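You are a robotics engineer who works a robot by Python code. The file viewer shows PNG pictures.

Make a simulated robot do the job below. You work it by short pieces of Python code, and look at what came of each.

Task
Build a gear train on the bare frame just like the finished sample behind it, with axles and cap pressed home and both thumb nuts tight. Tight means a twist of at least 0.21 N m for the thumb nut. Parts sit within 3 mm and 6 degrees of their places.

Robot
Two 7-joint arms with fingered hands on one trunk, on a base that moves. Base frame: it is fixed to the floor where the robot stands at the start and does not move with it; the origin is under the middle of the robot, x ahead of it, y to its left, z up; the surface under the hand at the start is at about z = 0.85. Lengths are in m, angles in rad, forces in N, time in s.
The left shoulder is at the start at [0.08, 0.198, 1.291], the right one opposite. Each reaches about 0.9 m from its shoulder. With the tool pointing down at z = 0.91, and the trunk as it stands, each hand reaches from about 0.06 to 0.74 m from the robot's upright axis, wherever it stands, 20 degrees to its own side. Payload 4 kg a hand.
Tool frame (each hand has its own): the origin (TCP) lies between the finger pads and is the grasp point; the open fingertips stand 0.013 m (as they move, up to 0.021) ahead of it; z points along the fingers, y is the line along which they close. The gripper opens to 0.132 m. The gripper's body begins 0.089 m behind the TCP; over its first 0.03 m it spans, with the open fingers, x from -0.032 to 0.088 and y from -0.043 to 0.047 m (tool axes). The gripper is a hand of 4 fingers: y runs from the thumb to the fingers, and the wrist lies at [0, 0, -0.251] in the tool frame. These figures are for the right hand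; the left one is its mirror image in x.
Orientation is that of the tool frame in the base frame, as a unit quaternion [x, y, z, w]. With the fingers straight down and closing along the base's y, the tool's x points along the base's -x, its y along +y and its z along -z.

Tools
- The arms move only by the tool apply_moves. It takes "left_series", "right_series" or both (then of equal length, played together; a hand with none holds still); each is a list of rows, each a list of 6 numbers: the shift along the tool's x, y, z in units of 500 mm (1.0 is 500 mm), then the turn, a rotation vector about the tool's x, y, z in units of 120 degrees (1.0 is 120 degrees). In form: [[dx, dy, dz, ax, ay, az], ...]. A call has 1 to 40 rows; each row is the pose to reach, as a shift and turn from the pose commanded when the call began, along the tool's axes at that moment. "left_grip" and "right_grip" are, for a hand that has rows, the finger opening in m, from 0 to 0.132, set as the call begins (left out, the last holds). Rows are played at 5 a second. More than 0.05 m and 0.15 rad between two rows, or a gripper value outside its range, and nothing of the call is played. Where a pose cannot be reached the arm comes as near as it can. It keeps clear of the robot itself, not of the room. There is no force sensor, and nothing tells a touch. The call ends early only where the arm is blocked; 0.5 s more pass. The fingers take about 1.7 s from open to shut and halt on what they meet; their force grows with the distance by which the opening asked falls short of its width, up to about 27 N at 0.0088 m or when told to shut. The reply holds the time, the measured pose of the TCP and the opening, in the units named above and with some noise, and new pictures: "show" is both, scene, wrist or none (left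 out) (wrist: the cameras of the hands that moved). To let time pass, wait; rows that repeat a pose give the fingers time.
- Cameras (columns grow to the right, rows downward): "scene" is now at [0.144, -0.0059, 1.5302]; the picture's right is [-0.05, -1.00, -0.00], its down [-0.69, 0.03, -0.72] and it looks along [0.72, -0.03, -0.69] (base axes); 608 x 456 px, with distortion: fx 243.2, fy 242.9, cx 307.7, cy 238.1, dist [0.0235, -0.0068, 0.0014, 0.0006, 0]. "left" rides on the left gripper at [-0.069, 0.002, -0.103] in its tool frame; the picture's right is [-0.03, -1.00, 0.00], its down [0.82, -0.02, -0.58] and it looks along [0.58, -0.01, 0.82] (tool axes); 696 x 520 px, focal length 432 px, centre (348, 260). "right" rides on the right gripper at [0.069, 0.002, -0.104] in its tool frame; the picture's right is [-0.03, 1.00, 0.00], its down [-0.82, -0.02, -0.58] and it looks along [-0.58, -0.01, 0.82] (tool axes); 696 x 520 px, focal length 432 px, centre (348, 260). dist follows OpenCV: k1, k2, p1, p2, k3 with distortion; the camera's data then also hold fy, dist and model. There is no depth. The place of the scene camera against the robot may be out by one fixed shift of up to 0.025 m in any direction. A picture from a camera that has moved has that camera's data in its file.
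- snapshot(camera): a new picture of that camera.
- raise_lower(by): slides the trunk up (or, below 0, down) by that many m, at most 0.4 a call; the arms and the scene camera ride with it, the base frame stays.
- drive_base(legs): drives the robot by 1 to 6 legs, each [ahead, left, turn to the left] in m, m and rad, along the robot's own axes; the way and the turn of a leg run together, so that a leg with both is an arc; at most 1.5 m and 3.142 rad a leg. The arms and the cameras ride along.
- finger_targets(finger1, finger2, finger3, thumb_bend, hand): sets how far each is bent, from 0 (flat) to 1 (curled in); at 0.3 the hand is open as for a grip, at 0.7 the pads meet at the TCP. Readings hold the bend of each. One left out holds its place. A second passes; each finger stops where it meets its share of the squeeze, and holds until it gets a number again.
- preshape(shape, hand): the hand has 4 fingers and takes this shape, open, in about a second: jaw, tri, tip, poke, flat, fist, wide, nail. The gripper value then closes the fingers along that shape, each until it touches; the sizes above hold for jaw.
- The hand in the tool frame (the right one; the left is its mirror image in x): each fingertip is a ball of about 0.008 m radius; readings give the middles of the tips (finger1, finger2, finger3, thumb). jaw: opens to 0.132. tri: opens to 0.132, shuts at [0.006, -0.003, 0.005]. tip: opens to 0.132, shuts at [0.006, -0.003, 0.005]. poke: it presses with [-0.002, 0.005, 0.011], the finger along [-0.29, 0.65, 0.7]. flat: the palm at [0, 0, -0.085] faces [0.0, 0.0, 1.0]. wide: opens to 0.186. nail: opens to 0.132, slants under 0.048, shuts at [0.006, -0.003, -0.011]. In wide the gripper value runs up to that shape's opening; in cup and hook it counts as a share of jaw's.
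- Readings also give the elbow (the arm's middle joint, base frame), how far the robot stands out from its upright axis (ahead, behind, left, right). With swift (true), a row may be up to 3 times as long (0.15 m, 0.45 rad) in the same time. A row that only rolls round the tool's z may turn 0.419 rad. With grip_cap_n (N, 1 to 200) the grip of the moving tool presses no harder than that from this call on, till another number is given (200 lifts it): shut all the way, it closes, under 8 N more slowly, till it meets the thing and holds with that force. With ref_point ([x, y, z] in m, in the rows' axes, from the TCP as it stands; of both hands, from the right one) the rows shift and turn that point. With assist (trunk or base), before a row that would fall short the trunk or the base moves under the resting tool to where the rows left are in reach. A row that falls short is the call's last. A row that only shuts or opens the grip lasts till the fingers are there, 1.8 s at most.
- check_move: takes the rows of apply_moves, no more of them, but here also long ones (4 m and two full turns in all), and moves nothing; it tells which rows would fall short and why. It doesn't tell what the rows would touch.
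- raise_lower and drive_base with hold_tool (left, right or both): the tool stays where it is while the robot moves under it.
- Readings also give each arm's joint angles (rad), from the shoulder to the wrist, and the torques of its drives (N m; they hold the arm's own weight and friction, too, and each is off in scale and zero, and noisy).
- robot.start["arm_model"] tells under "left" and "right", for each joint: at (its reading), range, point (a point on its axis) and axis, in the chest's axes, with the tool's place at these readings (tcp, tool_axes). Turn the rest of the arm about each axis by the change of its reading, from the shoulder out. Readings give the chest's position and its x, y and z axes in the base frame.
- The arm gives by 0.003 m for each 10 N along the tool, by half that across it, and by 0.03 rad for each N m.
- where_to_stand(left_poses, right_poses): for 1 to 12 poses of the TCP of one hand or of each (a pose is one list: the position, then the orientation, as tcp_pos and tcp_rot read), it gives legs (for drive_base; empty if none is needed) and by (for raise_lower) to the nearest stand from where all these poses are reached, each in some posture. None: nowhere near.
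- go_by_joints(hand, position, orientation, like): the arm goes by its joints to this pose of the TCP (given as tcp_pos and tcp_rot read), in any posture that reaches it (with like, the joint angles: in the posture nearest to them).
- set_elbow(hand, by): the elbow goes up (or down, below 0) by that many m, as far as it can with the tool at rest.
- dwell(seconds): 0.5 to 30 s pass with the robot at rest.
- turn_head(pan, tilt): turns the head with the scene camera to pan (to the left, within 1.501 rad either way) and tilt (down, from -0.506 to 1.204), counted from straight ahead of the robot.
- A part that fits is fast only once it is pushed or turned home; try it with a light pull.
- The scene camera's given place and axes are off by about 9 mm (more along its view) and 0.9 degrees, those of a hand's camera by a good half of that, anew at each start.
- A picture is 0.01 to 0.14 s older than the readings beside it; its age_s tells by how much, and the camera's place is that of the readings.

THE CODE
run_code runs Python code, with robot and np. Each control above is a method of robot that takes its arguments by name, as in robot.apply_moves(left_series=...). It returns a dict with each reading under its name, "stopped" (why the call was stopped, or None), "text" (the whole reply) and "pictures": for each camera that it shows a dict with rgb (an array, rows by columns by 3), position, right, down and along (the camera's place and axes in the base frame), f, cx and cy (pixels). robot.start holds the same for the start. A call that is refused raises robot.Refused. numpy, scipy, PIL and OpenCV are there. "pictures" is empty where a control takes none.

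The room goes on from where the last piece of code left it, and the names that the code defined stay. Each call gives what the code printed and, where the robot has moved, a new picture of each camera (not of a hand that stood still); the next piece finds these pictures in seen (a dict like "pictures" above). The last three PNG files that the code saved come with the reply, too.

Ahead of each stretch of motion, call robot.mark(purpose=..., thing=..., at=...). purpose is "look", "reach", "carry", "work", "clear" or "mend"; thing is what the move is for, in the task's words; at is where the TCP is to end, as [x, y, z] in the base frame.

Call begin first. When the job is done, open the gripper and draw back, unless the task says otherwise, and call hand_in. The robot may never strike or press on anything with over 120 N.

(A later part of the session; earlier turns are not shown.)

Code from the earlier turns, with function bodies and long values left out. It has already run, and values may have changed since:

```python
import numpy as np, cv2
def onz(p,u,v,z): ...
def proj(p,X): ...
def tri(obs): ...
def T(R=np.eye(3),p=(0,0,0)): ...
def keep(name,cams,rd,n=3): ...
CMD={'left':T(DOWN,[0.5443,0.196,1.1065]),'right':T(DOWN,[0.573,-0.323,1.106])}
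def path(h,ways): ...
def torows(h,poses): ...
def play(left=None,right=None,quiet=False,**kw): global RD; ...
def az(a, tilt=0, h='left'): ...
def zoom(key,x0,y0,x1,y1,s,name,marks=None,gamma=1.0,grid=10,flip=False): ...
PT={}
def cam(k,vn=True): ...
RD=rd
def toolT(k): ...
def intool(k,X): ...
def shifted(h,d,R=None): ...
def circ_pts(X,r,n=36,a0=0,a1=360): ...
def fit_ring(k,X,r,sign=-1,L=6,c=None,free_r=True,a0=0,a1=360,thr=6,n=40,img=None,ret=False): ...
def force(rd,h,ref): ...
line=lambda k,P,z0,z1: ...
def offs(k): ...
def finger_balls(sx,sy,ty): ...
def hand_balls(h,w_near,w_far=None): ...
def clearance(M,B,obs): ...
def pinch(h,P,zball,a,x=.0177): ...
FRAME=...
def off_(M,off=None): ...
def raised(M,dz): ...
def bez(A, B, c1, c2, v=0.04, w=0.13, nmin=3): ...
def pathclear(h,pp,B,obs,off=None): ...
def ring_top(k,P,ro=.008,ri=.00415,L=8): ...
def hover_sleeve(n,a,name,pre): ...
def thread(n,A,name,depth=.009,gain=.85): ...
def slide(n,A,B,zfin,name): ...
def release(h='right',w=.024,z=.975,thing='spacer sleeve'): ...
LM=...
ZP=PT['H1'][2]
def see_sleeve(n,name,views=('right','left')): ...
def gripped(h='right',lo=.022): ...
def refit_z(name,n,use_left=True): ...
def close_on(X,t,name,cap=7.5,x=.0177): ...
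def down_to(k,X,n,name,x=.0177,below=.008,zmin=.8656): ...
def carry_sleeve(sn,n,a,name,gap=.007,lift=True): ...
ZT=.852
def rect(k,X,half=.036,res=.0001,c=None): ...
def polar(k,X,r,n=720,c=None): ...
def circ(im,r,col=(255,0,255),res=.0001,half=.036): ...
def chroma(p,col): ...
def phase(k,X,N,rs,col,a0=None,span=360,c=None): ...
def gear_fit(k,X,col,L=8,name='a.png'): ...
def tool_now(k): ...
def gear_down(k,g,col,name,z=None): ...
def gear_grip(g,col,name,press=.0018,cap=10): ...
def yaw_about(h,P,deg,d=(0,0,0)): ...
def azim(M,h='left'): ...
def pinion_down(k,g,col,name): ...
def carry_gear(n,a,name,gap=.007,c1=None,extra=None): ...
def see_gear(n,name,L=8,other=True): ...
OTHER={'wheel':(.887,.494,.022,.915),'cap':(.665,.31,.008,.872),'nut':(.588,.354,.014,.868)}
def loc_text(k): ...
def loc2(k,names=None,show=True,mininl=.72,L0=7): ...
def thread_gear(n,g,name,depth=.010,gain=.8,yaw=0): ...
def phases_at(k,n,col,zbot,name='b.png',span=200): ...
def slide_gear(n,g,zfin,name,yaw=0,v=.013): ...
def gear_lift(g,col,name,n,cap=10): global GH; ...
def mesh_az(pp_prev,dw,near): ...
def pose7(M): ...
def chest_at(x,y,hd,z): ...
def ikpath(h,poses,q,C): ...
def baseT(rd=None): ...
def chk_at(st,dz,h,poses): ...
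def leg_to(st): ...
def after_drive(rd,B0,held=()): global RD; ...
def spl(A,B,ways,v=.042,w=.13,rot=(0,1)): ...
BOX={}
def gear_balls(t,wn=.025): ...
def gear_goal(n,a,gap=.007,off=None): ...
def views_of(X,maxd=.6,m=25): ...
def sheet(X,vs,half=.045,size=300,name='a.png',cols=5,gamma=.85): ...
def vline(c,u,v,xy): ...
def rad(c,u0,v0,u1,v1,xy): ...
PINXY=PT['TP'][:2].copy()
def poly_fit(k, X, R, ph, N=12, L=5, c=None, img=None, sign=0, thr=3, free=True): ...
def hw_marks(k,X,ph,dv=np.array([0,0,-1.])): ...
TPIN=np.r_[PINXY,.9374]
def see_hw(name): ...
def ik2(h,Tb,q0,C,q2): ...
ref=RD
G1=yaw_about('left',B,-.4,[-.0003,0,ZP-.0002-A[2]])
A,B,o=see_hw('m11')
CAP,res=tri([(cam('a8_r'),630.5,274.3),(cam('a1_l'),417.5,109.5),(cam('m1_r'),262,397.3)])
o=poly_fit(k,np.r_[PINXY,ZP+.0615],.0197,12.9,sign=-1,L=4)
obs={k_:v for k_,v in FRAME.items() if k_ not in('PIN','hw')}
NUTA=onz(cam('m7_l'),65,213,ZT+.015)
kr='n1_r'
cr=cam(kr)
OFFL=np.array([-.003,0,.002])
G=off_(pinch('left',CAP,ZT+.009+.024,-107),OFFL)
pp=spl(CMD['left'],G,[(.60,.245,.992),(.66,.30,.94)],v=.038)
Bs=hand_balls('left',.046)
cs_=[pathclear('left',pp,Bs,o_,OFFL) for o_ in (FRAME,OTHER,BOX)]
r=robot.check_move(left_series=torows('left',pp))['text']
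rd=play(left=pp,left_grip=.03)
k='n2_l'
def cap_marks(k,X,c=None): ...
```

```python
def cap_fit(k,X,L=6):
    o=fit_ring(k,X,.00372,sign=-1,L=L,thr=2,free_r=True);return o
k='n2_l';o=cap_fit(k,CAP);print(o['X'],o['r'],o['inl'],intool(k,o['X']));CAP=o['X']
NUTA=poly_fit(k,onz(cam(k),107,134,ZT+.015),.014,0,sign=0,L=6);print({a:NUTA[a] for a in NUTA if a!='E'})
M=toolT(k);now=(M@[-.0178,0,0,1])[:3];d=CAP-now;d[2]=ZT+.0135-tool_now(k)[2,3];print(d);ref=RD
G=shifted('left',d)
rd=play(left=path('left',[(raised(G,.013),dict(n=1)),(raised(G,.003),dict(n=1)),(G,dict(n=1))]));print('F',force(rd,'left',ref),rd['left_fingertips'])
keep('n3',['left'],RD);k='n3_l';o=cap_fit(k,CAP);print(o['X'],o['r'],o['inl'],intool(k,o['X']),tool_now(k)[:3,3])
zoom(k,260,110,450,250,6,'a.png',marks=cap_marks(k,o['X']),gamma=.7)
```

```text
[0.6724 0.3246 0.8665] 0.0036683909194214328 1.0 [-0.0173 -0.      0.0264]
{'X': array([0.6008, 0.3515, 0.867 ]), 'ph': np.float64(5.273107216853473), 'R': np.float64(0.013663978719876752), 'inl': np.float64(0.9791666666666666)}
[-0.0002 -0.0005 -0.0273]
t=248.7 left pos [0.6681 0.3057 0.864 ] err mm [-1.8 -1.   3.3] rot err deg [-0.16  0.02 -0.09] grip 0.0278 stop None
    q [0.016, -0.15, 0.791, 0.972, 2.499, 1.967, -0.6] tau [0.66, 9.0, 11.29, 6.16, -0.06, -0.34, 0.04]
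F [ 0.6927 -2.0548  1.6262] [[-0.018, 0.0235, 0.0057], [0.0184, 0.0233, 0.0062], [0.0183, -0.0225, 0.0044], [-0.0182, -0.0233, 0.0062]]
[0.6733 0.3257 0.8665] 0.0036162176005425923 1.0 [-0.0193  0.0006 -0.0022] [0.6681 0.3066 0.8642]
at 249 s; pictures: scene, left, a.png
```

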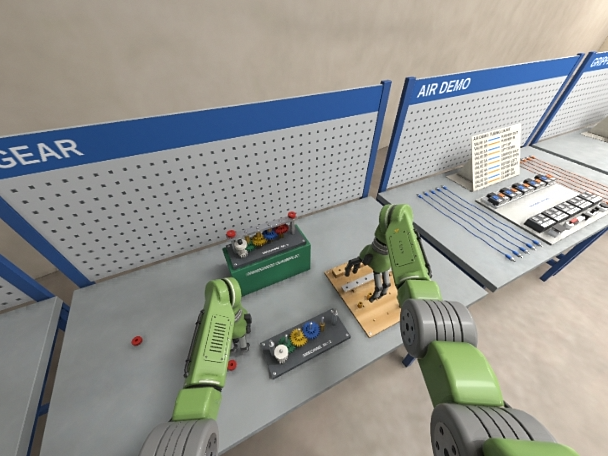

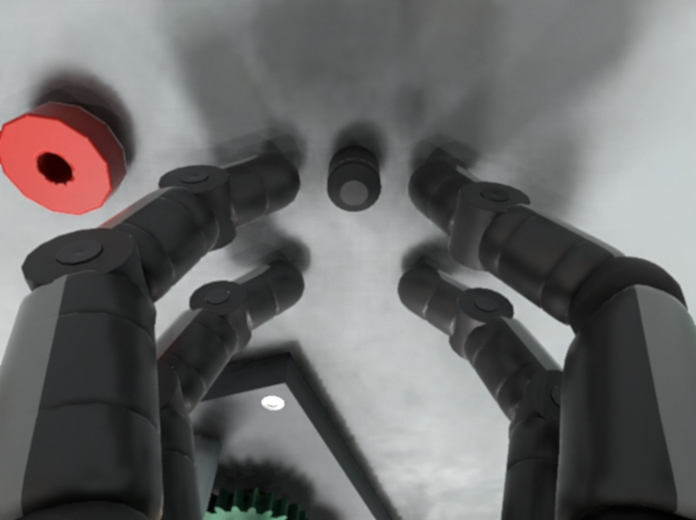

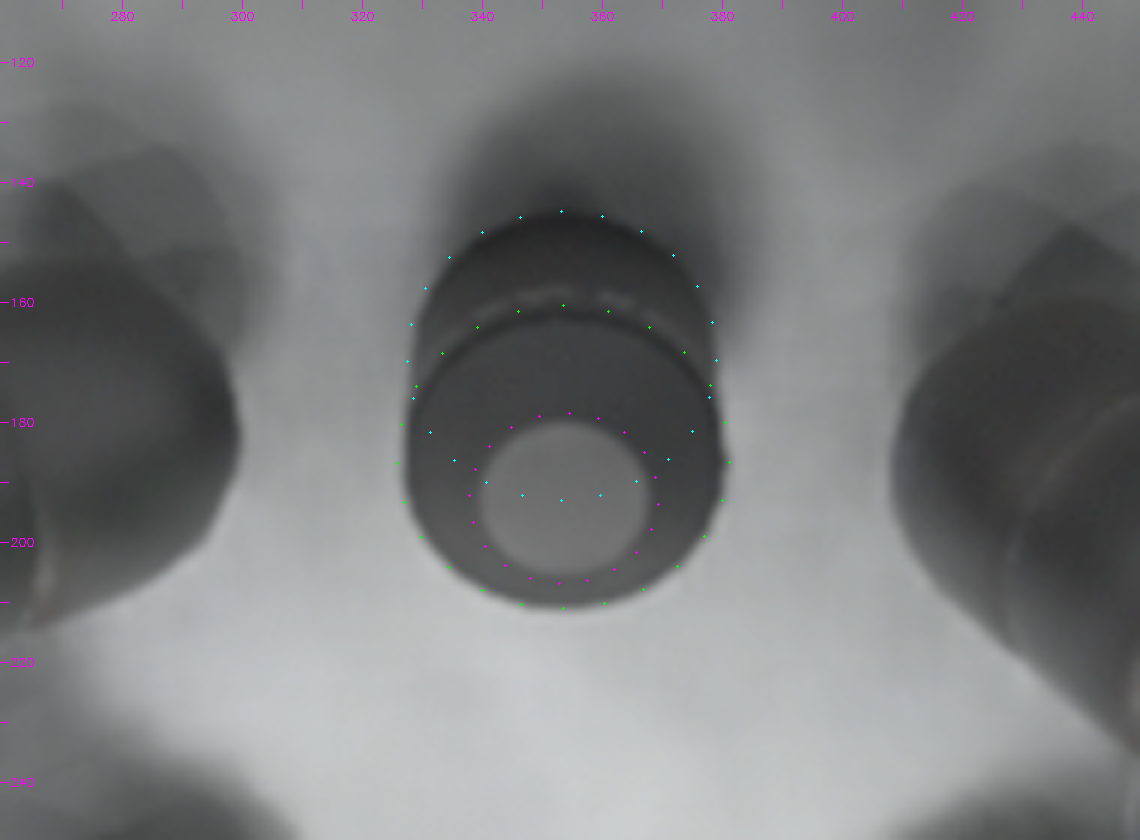

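```python
d=CMD['left'][:3,:3]@np.array([-.001,.0003,-.0005])
rd=play(left=[shifted('left',d)]*5,left_grip=0.0,grip_cap_n=7.5);print(rd['left_fingertips'])
keep('n4',['left'],RD);k='n4_l';o=cap_fit(k,o['X']);CT=intool(k,o['X']);print(o['X'],o['r'],o['inl'],CT,tool_now(k)[:3,3])
zoom(k,260,110,450,250,6,'a.png',marks=cap_marks(k,o['X']),gamma=.7)
```

```text
t=250.2 left pos [0.6662 0.3066 0.8652] err mm [-3.7 -1.1  4. ] rot err deg [-0.02 -0.16 -0.09] grip 0.0042 stop None
    q [0.017, -0.154, 0.791, 0.976, 2.499, 1.962, -0.6] tau [-0.23, 8.9, 10.4, 5.48, -0.23, -0.25, 0.03]
[[-0.0174, 0.0157, 0.0048], [0.0179, 0.0057, 0.0055], [0.0179, -0.0064, 0.0047], [-0.0175, -0.0114, 0.0058]]
[0.6705 0.326  0.8665] 0.003651408016663946 1.0 [-0.0176  0.0021 -0.001 ] [0.6669 0.3078 0.8654]
at 250 s; pictures: scene, left, a.png
```

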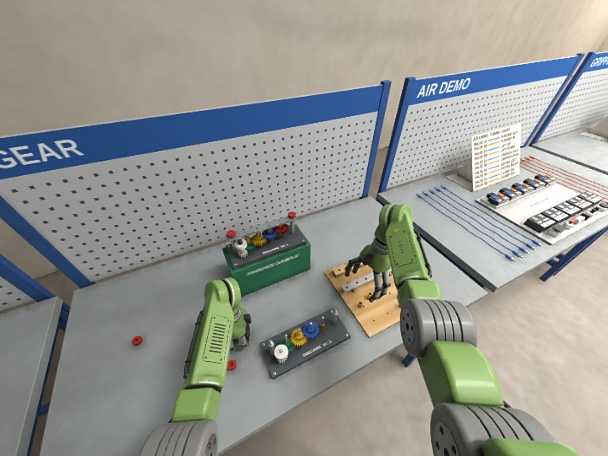

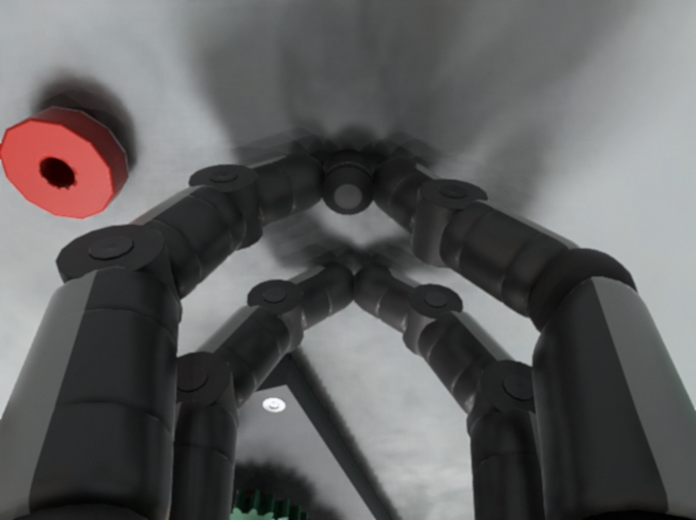

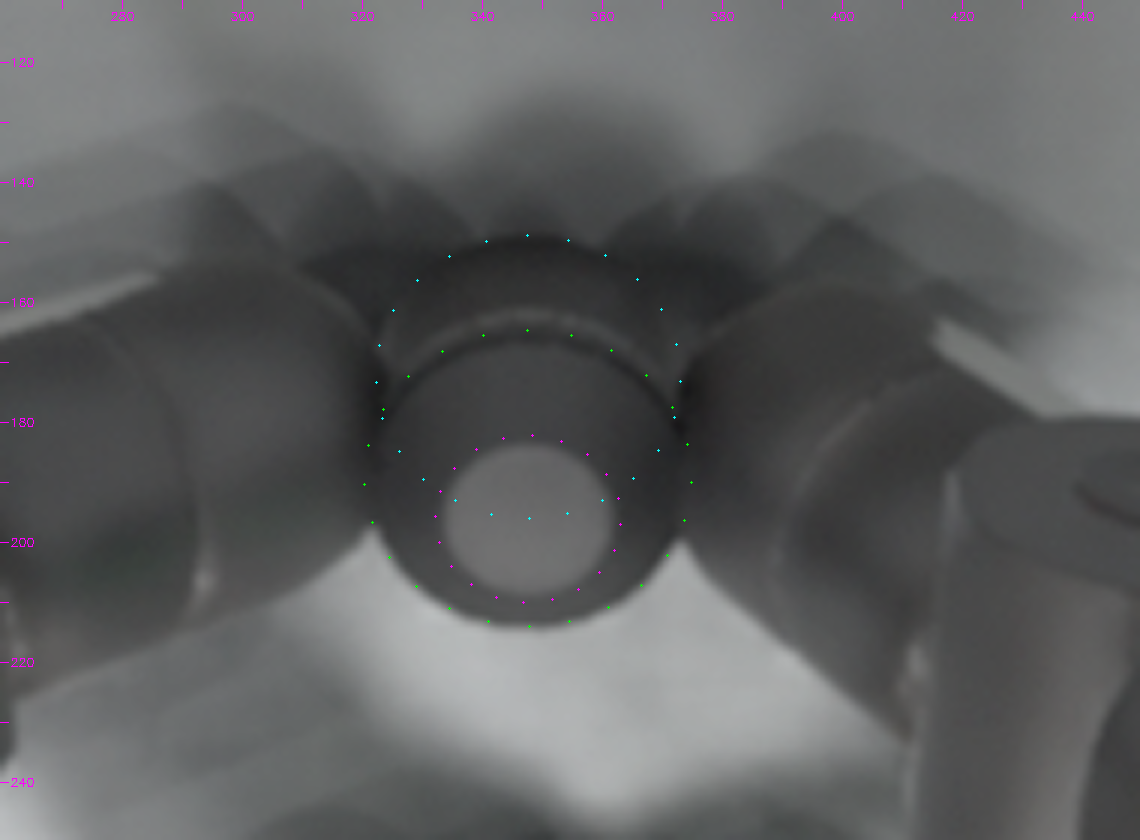

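```python
robot.mark(purpose='carry',thing='cap',at=list(pinch('left',PINXY,ZP+.074,-107)[:3,3]))
rd=play(left=[shifted('left',[0,0,z]) for z in (.0005,.002,.006,.014,.025)],left_grip=0.0,grip_cap_n=9);print(rd['left_fingertips'])
keep('n5',['left'],RD);k='n5_l';o=cap_fit(k,(toolT(k)@np.r_[CT,1])[:3]);CT=intool(k,o['X']);print(o['X'],o['r'],o['inl'],CT,tool_now(k)[:3,3])
zoom(k,260,110,450,250,6,'a.png',marks=cap_marks(k,o['X']),gamma=.7)
```

```text
t=251.6 left pos [0.6671 0.3088 0.8899] err mm [-2.8  1.1  3.7] rot err deg [-0.18 -0.14  0.01] grip 0.0055 stop None
    q [0.019, -0.185, 0.859, 1.002, 2.452, 2.053, -0.649] tau [-0.35, 10.43, 12.4, 6.36, -0.16, -0.12, 0.01]
[[-0.0183, 0.0148, 0.0056], [0.0177, 0.0042, 0.0035], [0.018, -0.0071, 0.0044], [-0.018, -0.0111, 0.0049]]
[0.6707 0.3242 0.891 ] 0.0037156577289418516 1.0 [-0.0165  0.0021 -0.001 ] [0.6676 0.3082 0.89  ]
at 252 s; pictures: scene, left, a.png
```

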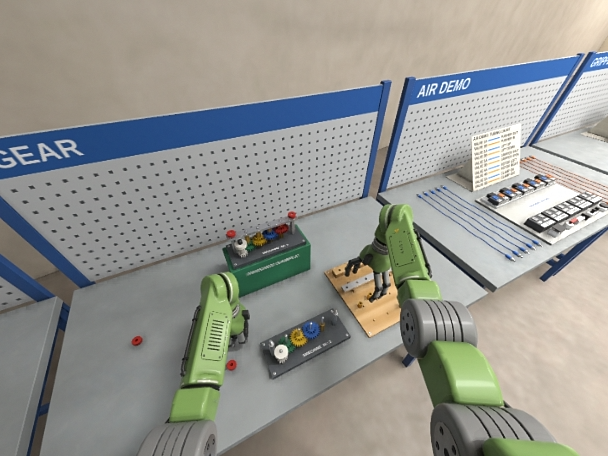

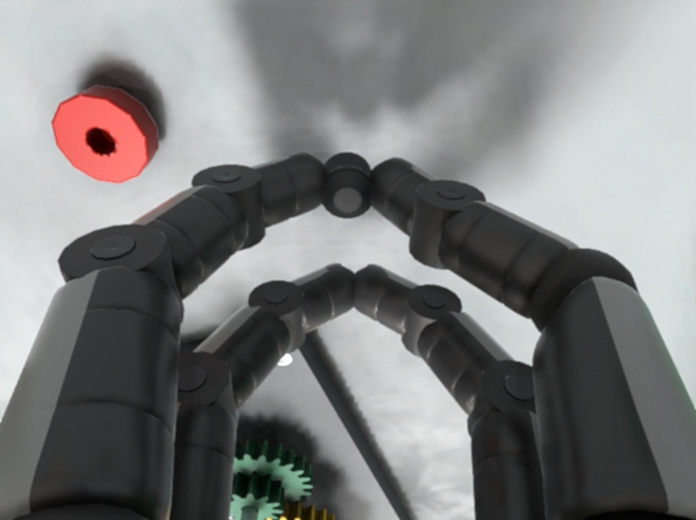

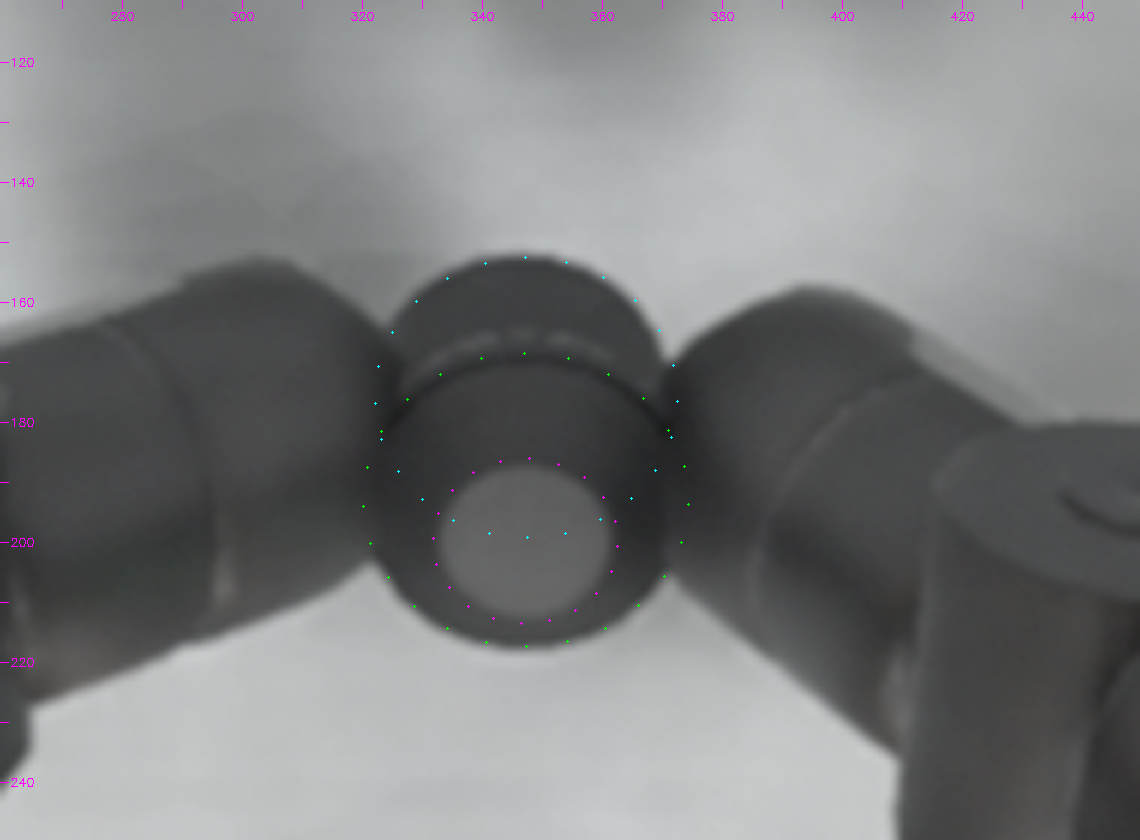

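```python
OFFL=np.array([-.0033,0,.003]);R=az(-106)
G=off_(T(R,TPIN+[0,0,.006]-R@(CT+[0,0,.0145])),OFFL)
pp=spl(CMD['left'],G,[(.655,.297,.945),(.60,.25,.99),(.558,.205,.986)],v=.038)
Bs=np.vstack([hand_balls('left',.014,0),[[CT[0],CT[1],CT[2]+.007,.008]]]);OT={'nut':OTHER['nut']}
cs_=[pathclear('left',pp[:-1],Bs,o_,OFFL) for o_ in (FRAME,OT,BOX)];print(cs_);print([np.round(p[:3,3],3).tolist() for p in pp])
r=robot.check_move(left_series=torows('left',pp))['text'];assert 'every row' in r,r
assert min(c_[0] for c_ in cs_)>.006
rd=play(left=pp);print(rd['left_fingertips'])
def see_cap(name):
    keep(name,['left','right'],RD,n=4);kl,kr=name+'_l',name+'_r';loc2(kl,[m for m in LM if m!='TP'],mininl=.65);loc2(kr,['Ffr','Fbr','TR'],show=False,mininl=.6)
    M=toolT(kl);o=cap_fit(kl,(M@np.r_[CT,1])[:3]);B=o['X'];A=B+M[:3,2]*.0145
    print('tool',M[:3,3],'off',offs(kl),'r',o['r'],o['inl'],'in tool',intool(kl,B),'bottom err',(A-TPIN)*1000)
    hw=poly_fit(kl,np.r_[PINXY,ZP+.0615],.0198,12.6,sign=-1,L=4);print('handwheel centre err',(hw['X'][:2]-PINXY)*1000,hw['R'],hw['inl'])
    zoom(kl,230,60,480,260,5,'a.png',marks=cap_marks(kl,B)+[line(kl,TPIN,.928,.9374),(hw['E'],(255,0,0))],gamma=.7)
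    cr=cam(kr);u=proj(cr,A)[0].astype(int)
    zoom(kr,u[0]-35,u[1]-35,u[0]+35,u[1]+35,13,'c.png',marks=[line(kr,TPIN,.928,.9374)]+cap_marks(kr,B),gamma=.7)
    return A,B
A,B=see_cap('n6')
```

```text
[(0.0111, 'PLst', 6), (0.0424, 'nut', 0), (0.1133, 'box0_13', 0)]
[[0.667, 0.306, 0.907], [0.657, 0.299, 0.94], [0.639, 0.284, 0.966], [0.615, 0.264, 0.983], [0.59, 0.241, 0.993], [0.566, 0.215, 0.992], [0.553, 0.195, 0.969], [0.553, 0.19, 0.954]]
t=253.8 left pos [0.5495 0.1922 0.9571] err mm [-3.5  2.1  3.2] rot err deg [0.   0.   0.06] grip 0.0055 stop None
    q [-0.396, -0.387, 1.037, 1.227, 2.239, 2.388, -0.428] tau [0.55, 8.84, 12.32, 6.15, 0.01, -0.13, -0.06]
[[-0.0183, 0.0148, 0.0056], [0.0177, 0.0042, 0.0035], [0.018, -0.0071, 0.0044], [-0.018, -0.0111, 0.0049]]
n6_l ['Ffl', 'Ffr', 'TL'] ['X_a'] res 0.5 vn [-1.3 -0.7  0.9  1.5  0.7 -0.1]
tool [0.5498 0.1925 0.957 ] off [-0.0034  0.0023  0.0032] r 0.0037275769188798748 1.0 in tool [-0.0163  0.002  -0.001 ] bottom err [0.1822 2.1616 6.1818]
handwheel centre err [ 0.211  -0.7779] 0.019753935773448975 0.4583333333333333
at 254 s; pictures: scene, left, a.png, c.png
```

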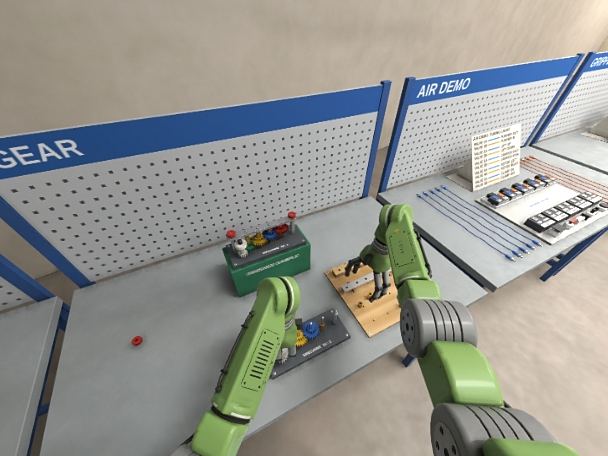

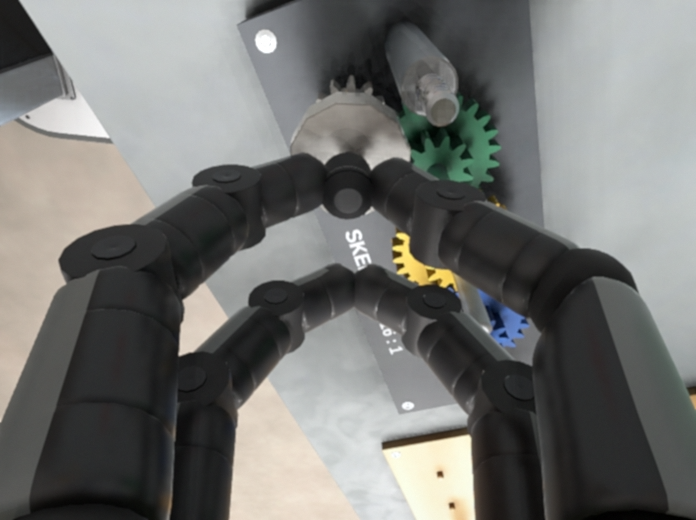

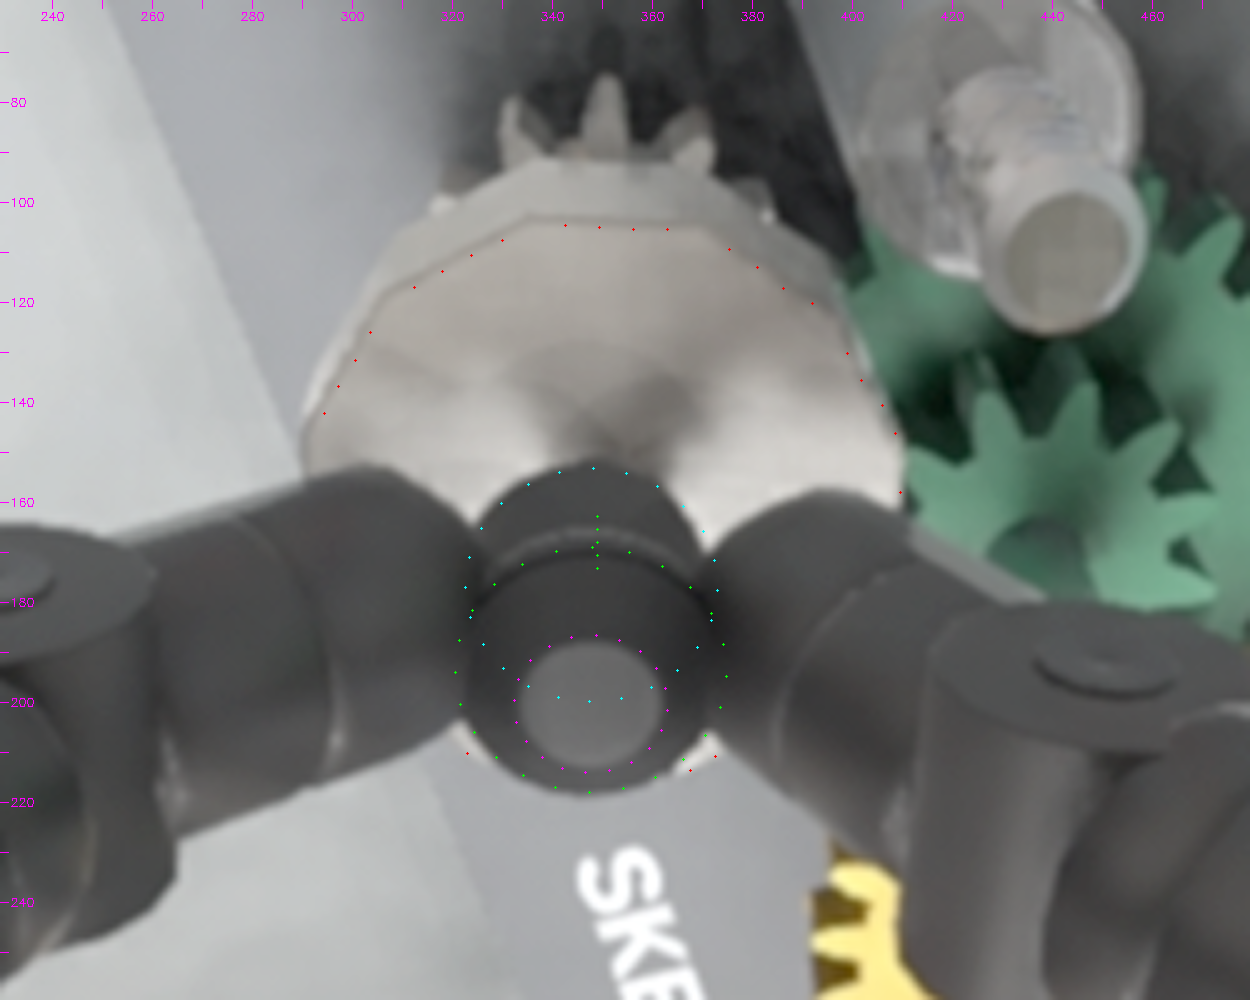

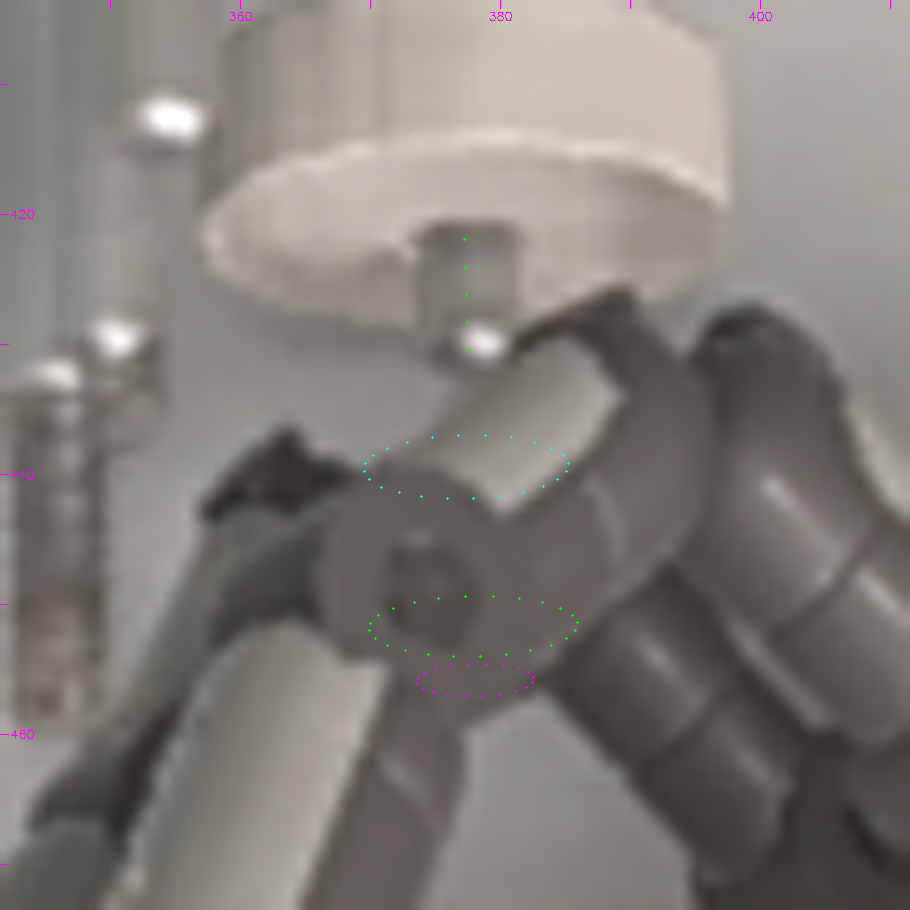

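```python
rd=play(left=path('left',[(shifted('left',[-.0002,-.0026,-.0042]),dict(n=2))]))
A,B=see_cap('n7')
```

```text
t=254.4 left pos [0.5493 0.1886 0.9523] err mm [-3.5  1.1  2.6] rot err deg [-0.16  0.02  0.06] grip 0.0055 stop None
    q [-0.401, -0.372, 1.014, 1.223, 2.253, 2.37, -0.408] tau [-0.56, 8.38, 12.01, 7.1, 0.01, -0.26, 0.01]
n7_l ['Ffl', 'Ffr', 'TL'] ['X_a', 'X_c'] res 0.27 vn [-0.9 -0.6  0.4  0.7  0.4 -0.8]
tool [0.5495 0.1892 0.9521] off [-0.0034  0.0015  0.0025] r 0.0037318547131870994 1.0 in tool [-0.0163  0.002  -0.001 ] bottom err [-0.1519 -1.1381  1.2302]
handwheel centre err [ 0.0896 -0.5235] 0.019470457315247987 0.4166666666666667
at 254 s; pictures: scene, left, a.png, c.png
```

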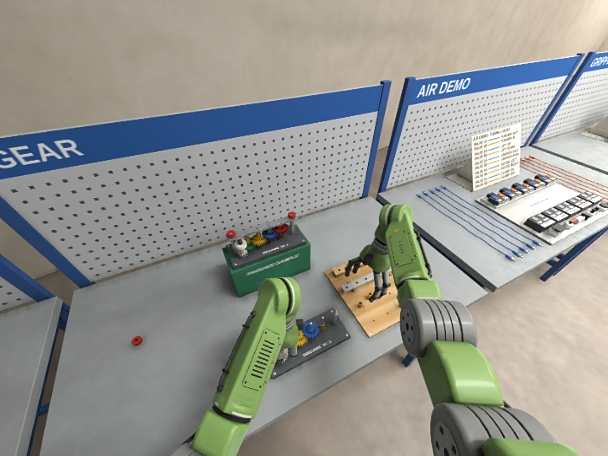

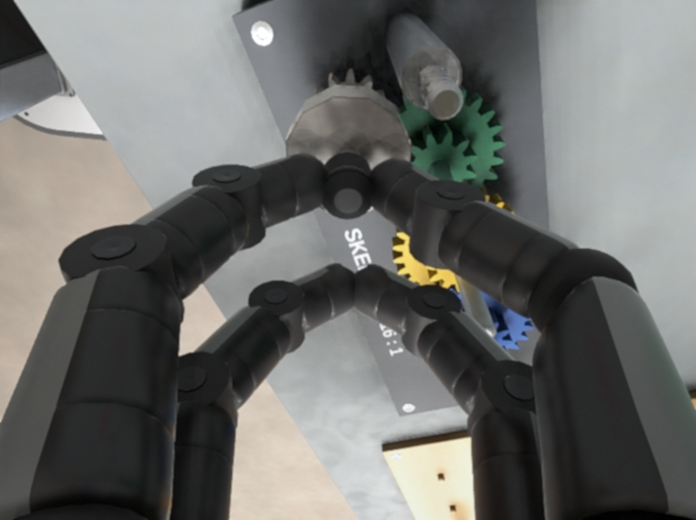

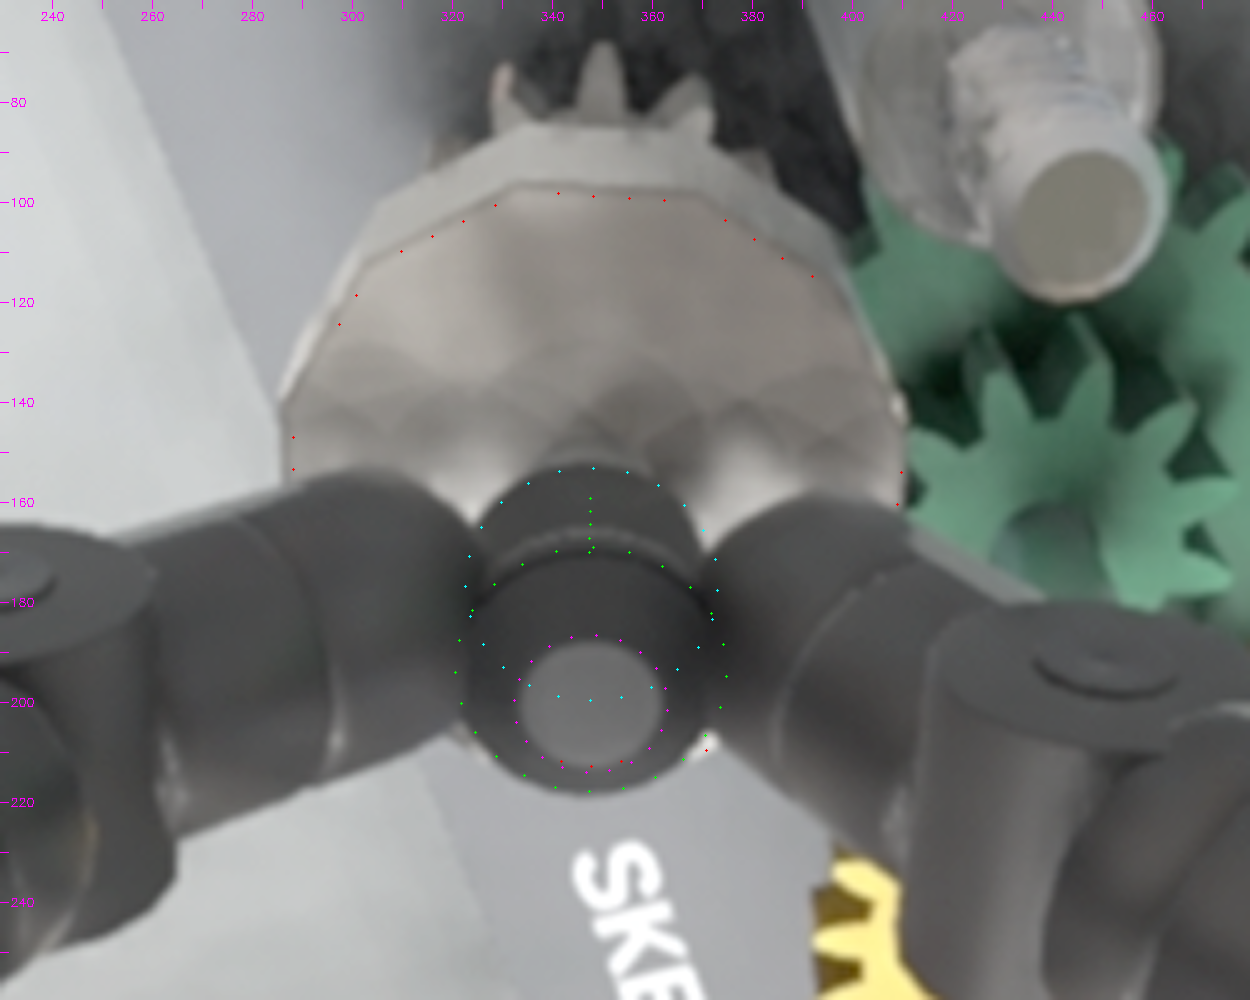

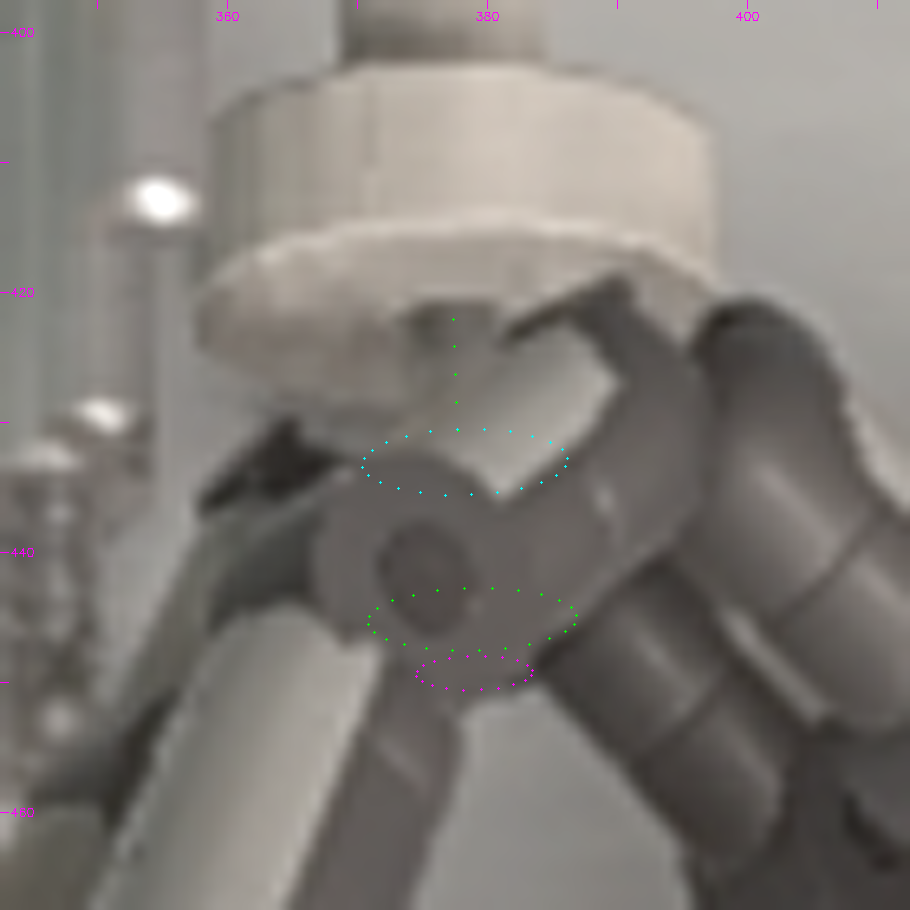

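```python
ref=RD;robot.mark(purpose='work',thing='cap',at=list(CMD['left'][:3,3]+[0,0,-.009]))
rd=play(left=path('left',[(shifted('left',[.0001,.0003,-.0068]),dict(n=4))]));print('F',force(rd,'left',ref),rd['left_fingertips'])
A,B=see_cap('n8')
```

```text
t=255.7 left pos [0.5495 0.1883 0.947 ] err mm [-3.4  0.5  4.1] rot err deg [0.   0.   0.15] grip 0.0048 stop None
    q [-0.401, -0.36, 0.993, 1.218, 2.265, 2.351, -0.394] tau [0.95, 8.11, 11.28, 4.93, -0.61, -0.92, -0.04]
F [-4.7287 -1.5566  5.905 ] [[-0.018, 0.014, 0.0037], [0.0182, 0.0051, 0.0037], [0.018, -0.0071, 0.0044], [-0.018, -0.0111, 0.0049]]
n8_l ['Ffl', 'Ffr', 'TL'] ['X_c'] res 0.43 vn [-1.3  0.4  0.8 -1.8  0.7  0.1]
tool [0.5496 0.1886 0.9475] off [-0.0034  0.0007  0.0044] r 0.0036259362186811775 1.0 in tool [-0.0148  0.0009 -0.001 ] bottom err [ 0.5883 -3.4491 -3.3612]
handwheel centre err [-0.1472 -0.8531] 0.01981922497483563 0.3958333333333333
at 256 s; pictures: scene, left, a.png, c.png
```

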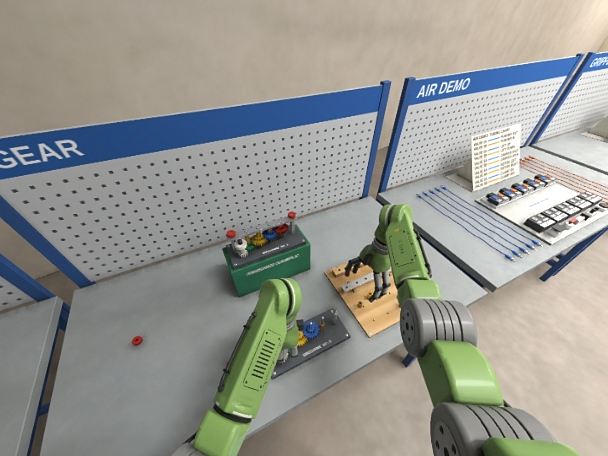

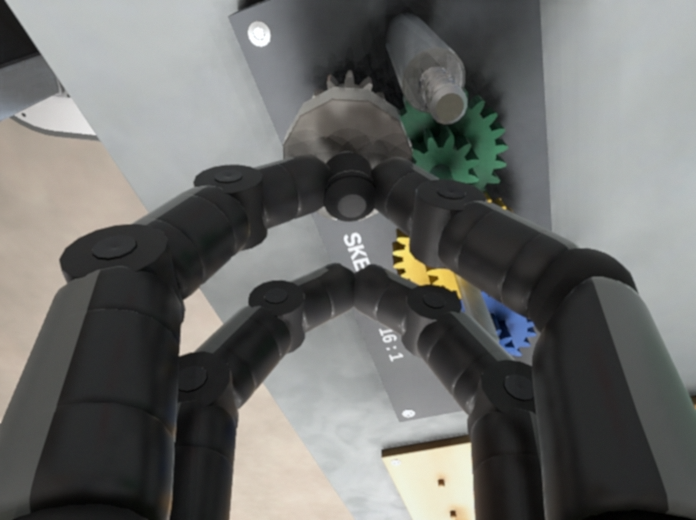

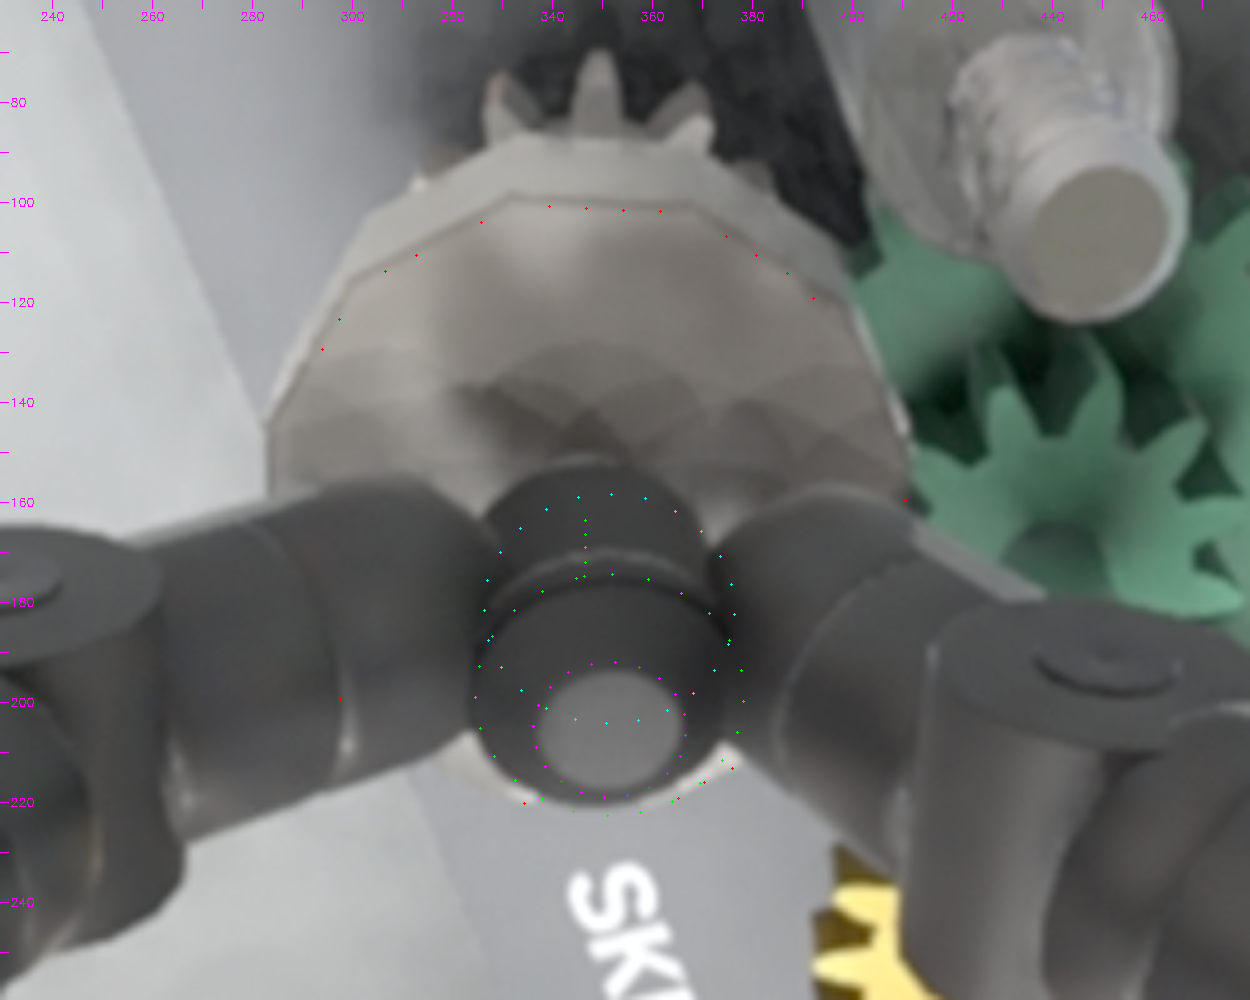

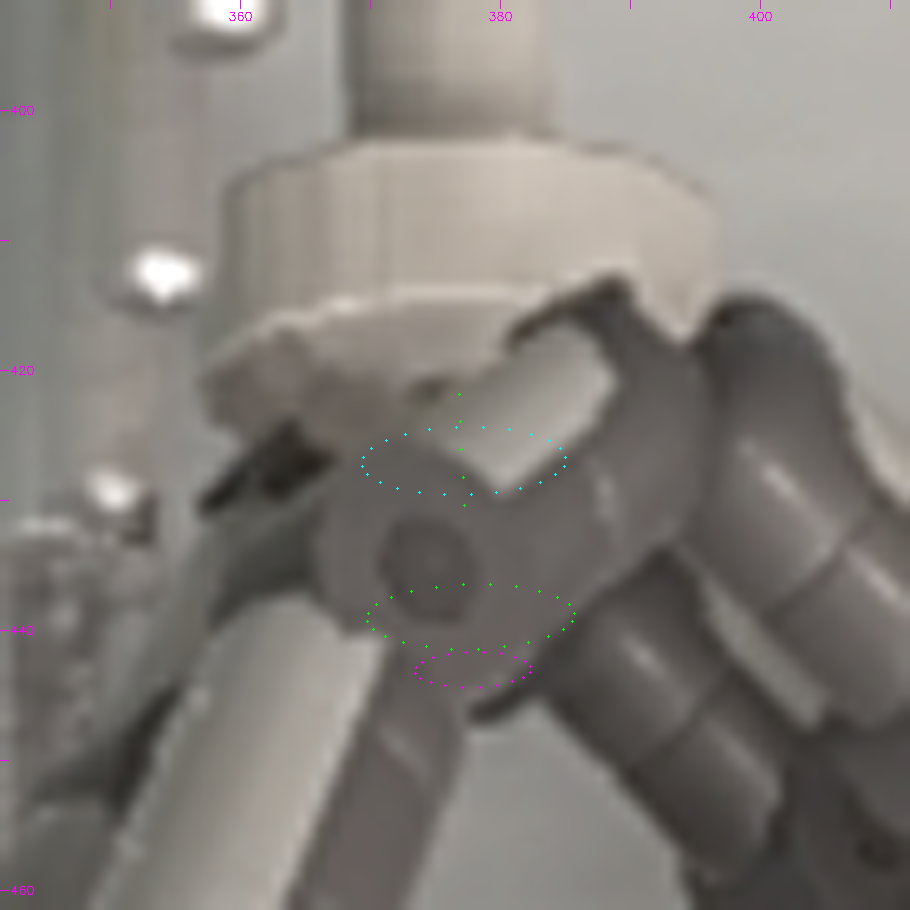

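```python
rd=play(left=path('left',[(shifted('left',[-.0006,.0027,0]),dict(n=2))]));print('F',force(rd,'left',ref),rd['left_fingertips'])
A,B=see_cap('n9')
```

```text
t=256.4 left pos [0.5493 0.19   0.9454] err mm [-3.  -0.5  2.5] rot err deg [-0.16  0.02  0.06] grip 0.0046 stop None
    q [-0.398, -0.37, 0.991, 1.23, 2.272, 2.342, -0.393] tau [-0.1, 7.36, 11.88, 6.35, -0.32, -0.13, 0.14]
F [ 1.8995 -2.2019 -0.7392] [[-0.0182, 0.0145, 0.0049], [0.0182, 0.0051, 0.0037], [0.018, -0.0071, 0.0044], [-0.018, -0.0111, 0.0049]]
n9_l ['Ffl', 'Ffr', 'TL'] ['X_c'] res 0.19 vn [-0.4 -0.5  0.3 -0.2  0.2 -0.6]
tool [0.5494 0.1906 0.945 ] off [-0.003  -0.0002  0.0023] r 0.0037718724664116466 1.0 in tool [-0.0157  0.001  -0.001 ] bottom err [ 0.5704 -0.6841 -5.8555]
handwheel centre err [-0.0698 -0.7232] 0.019711211960270217 0.3541666666666667
at 256 s; pictures: scene, a.png, c.png
```

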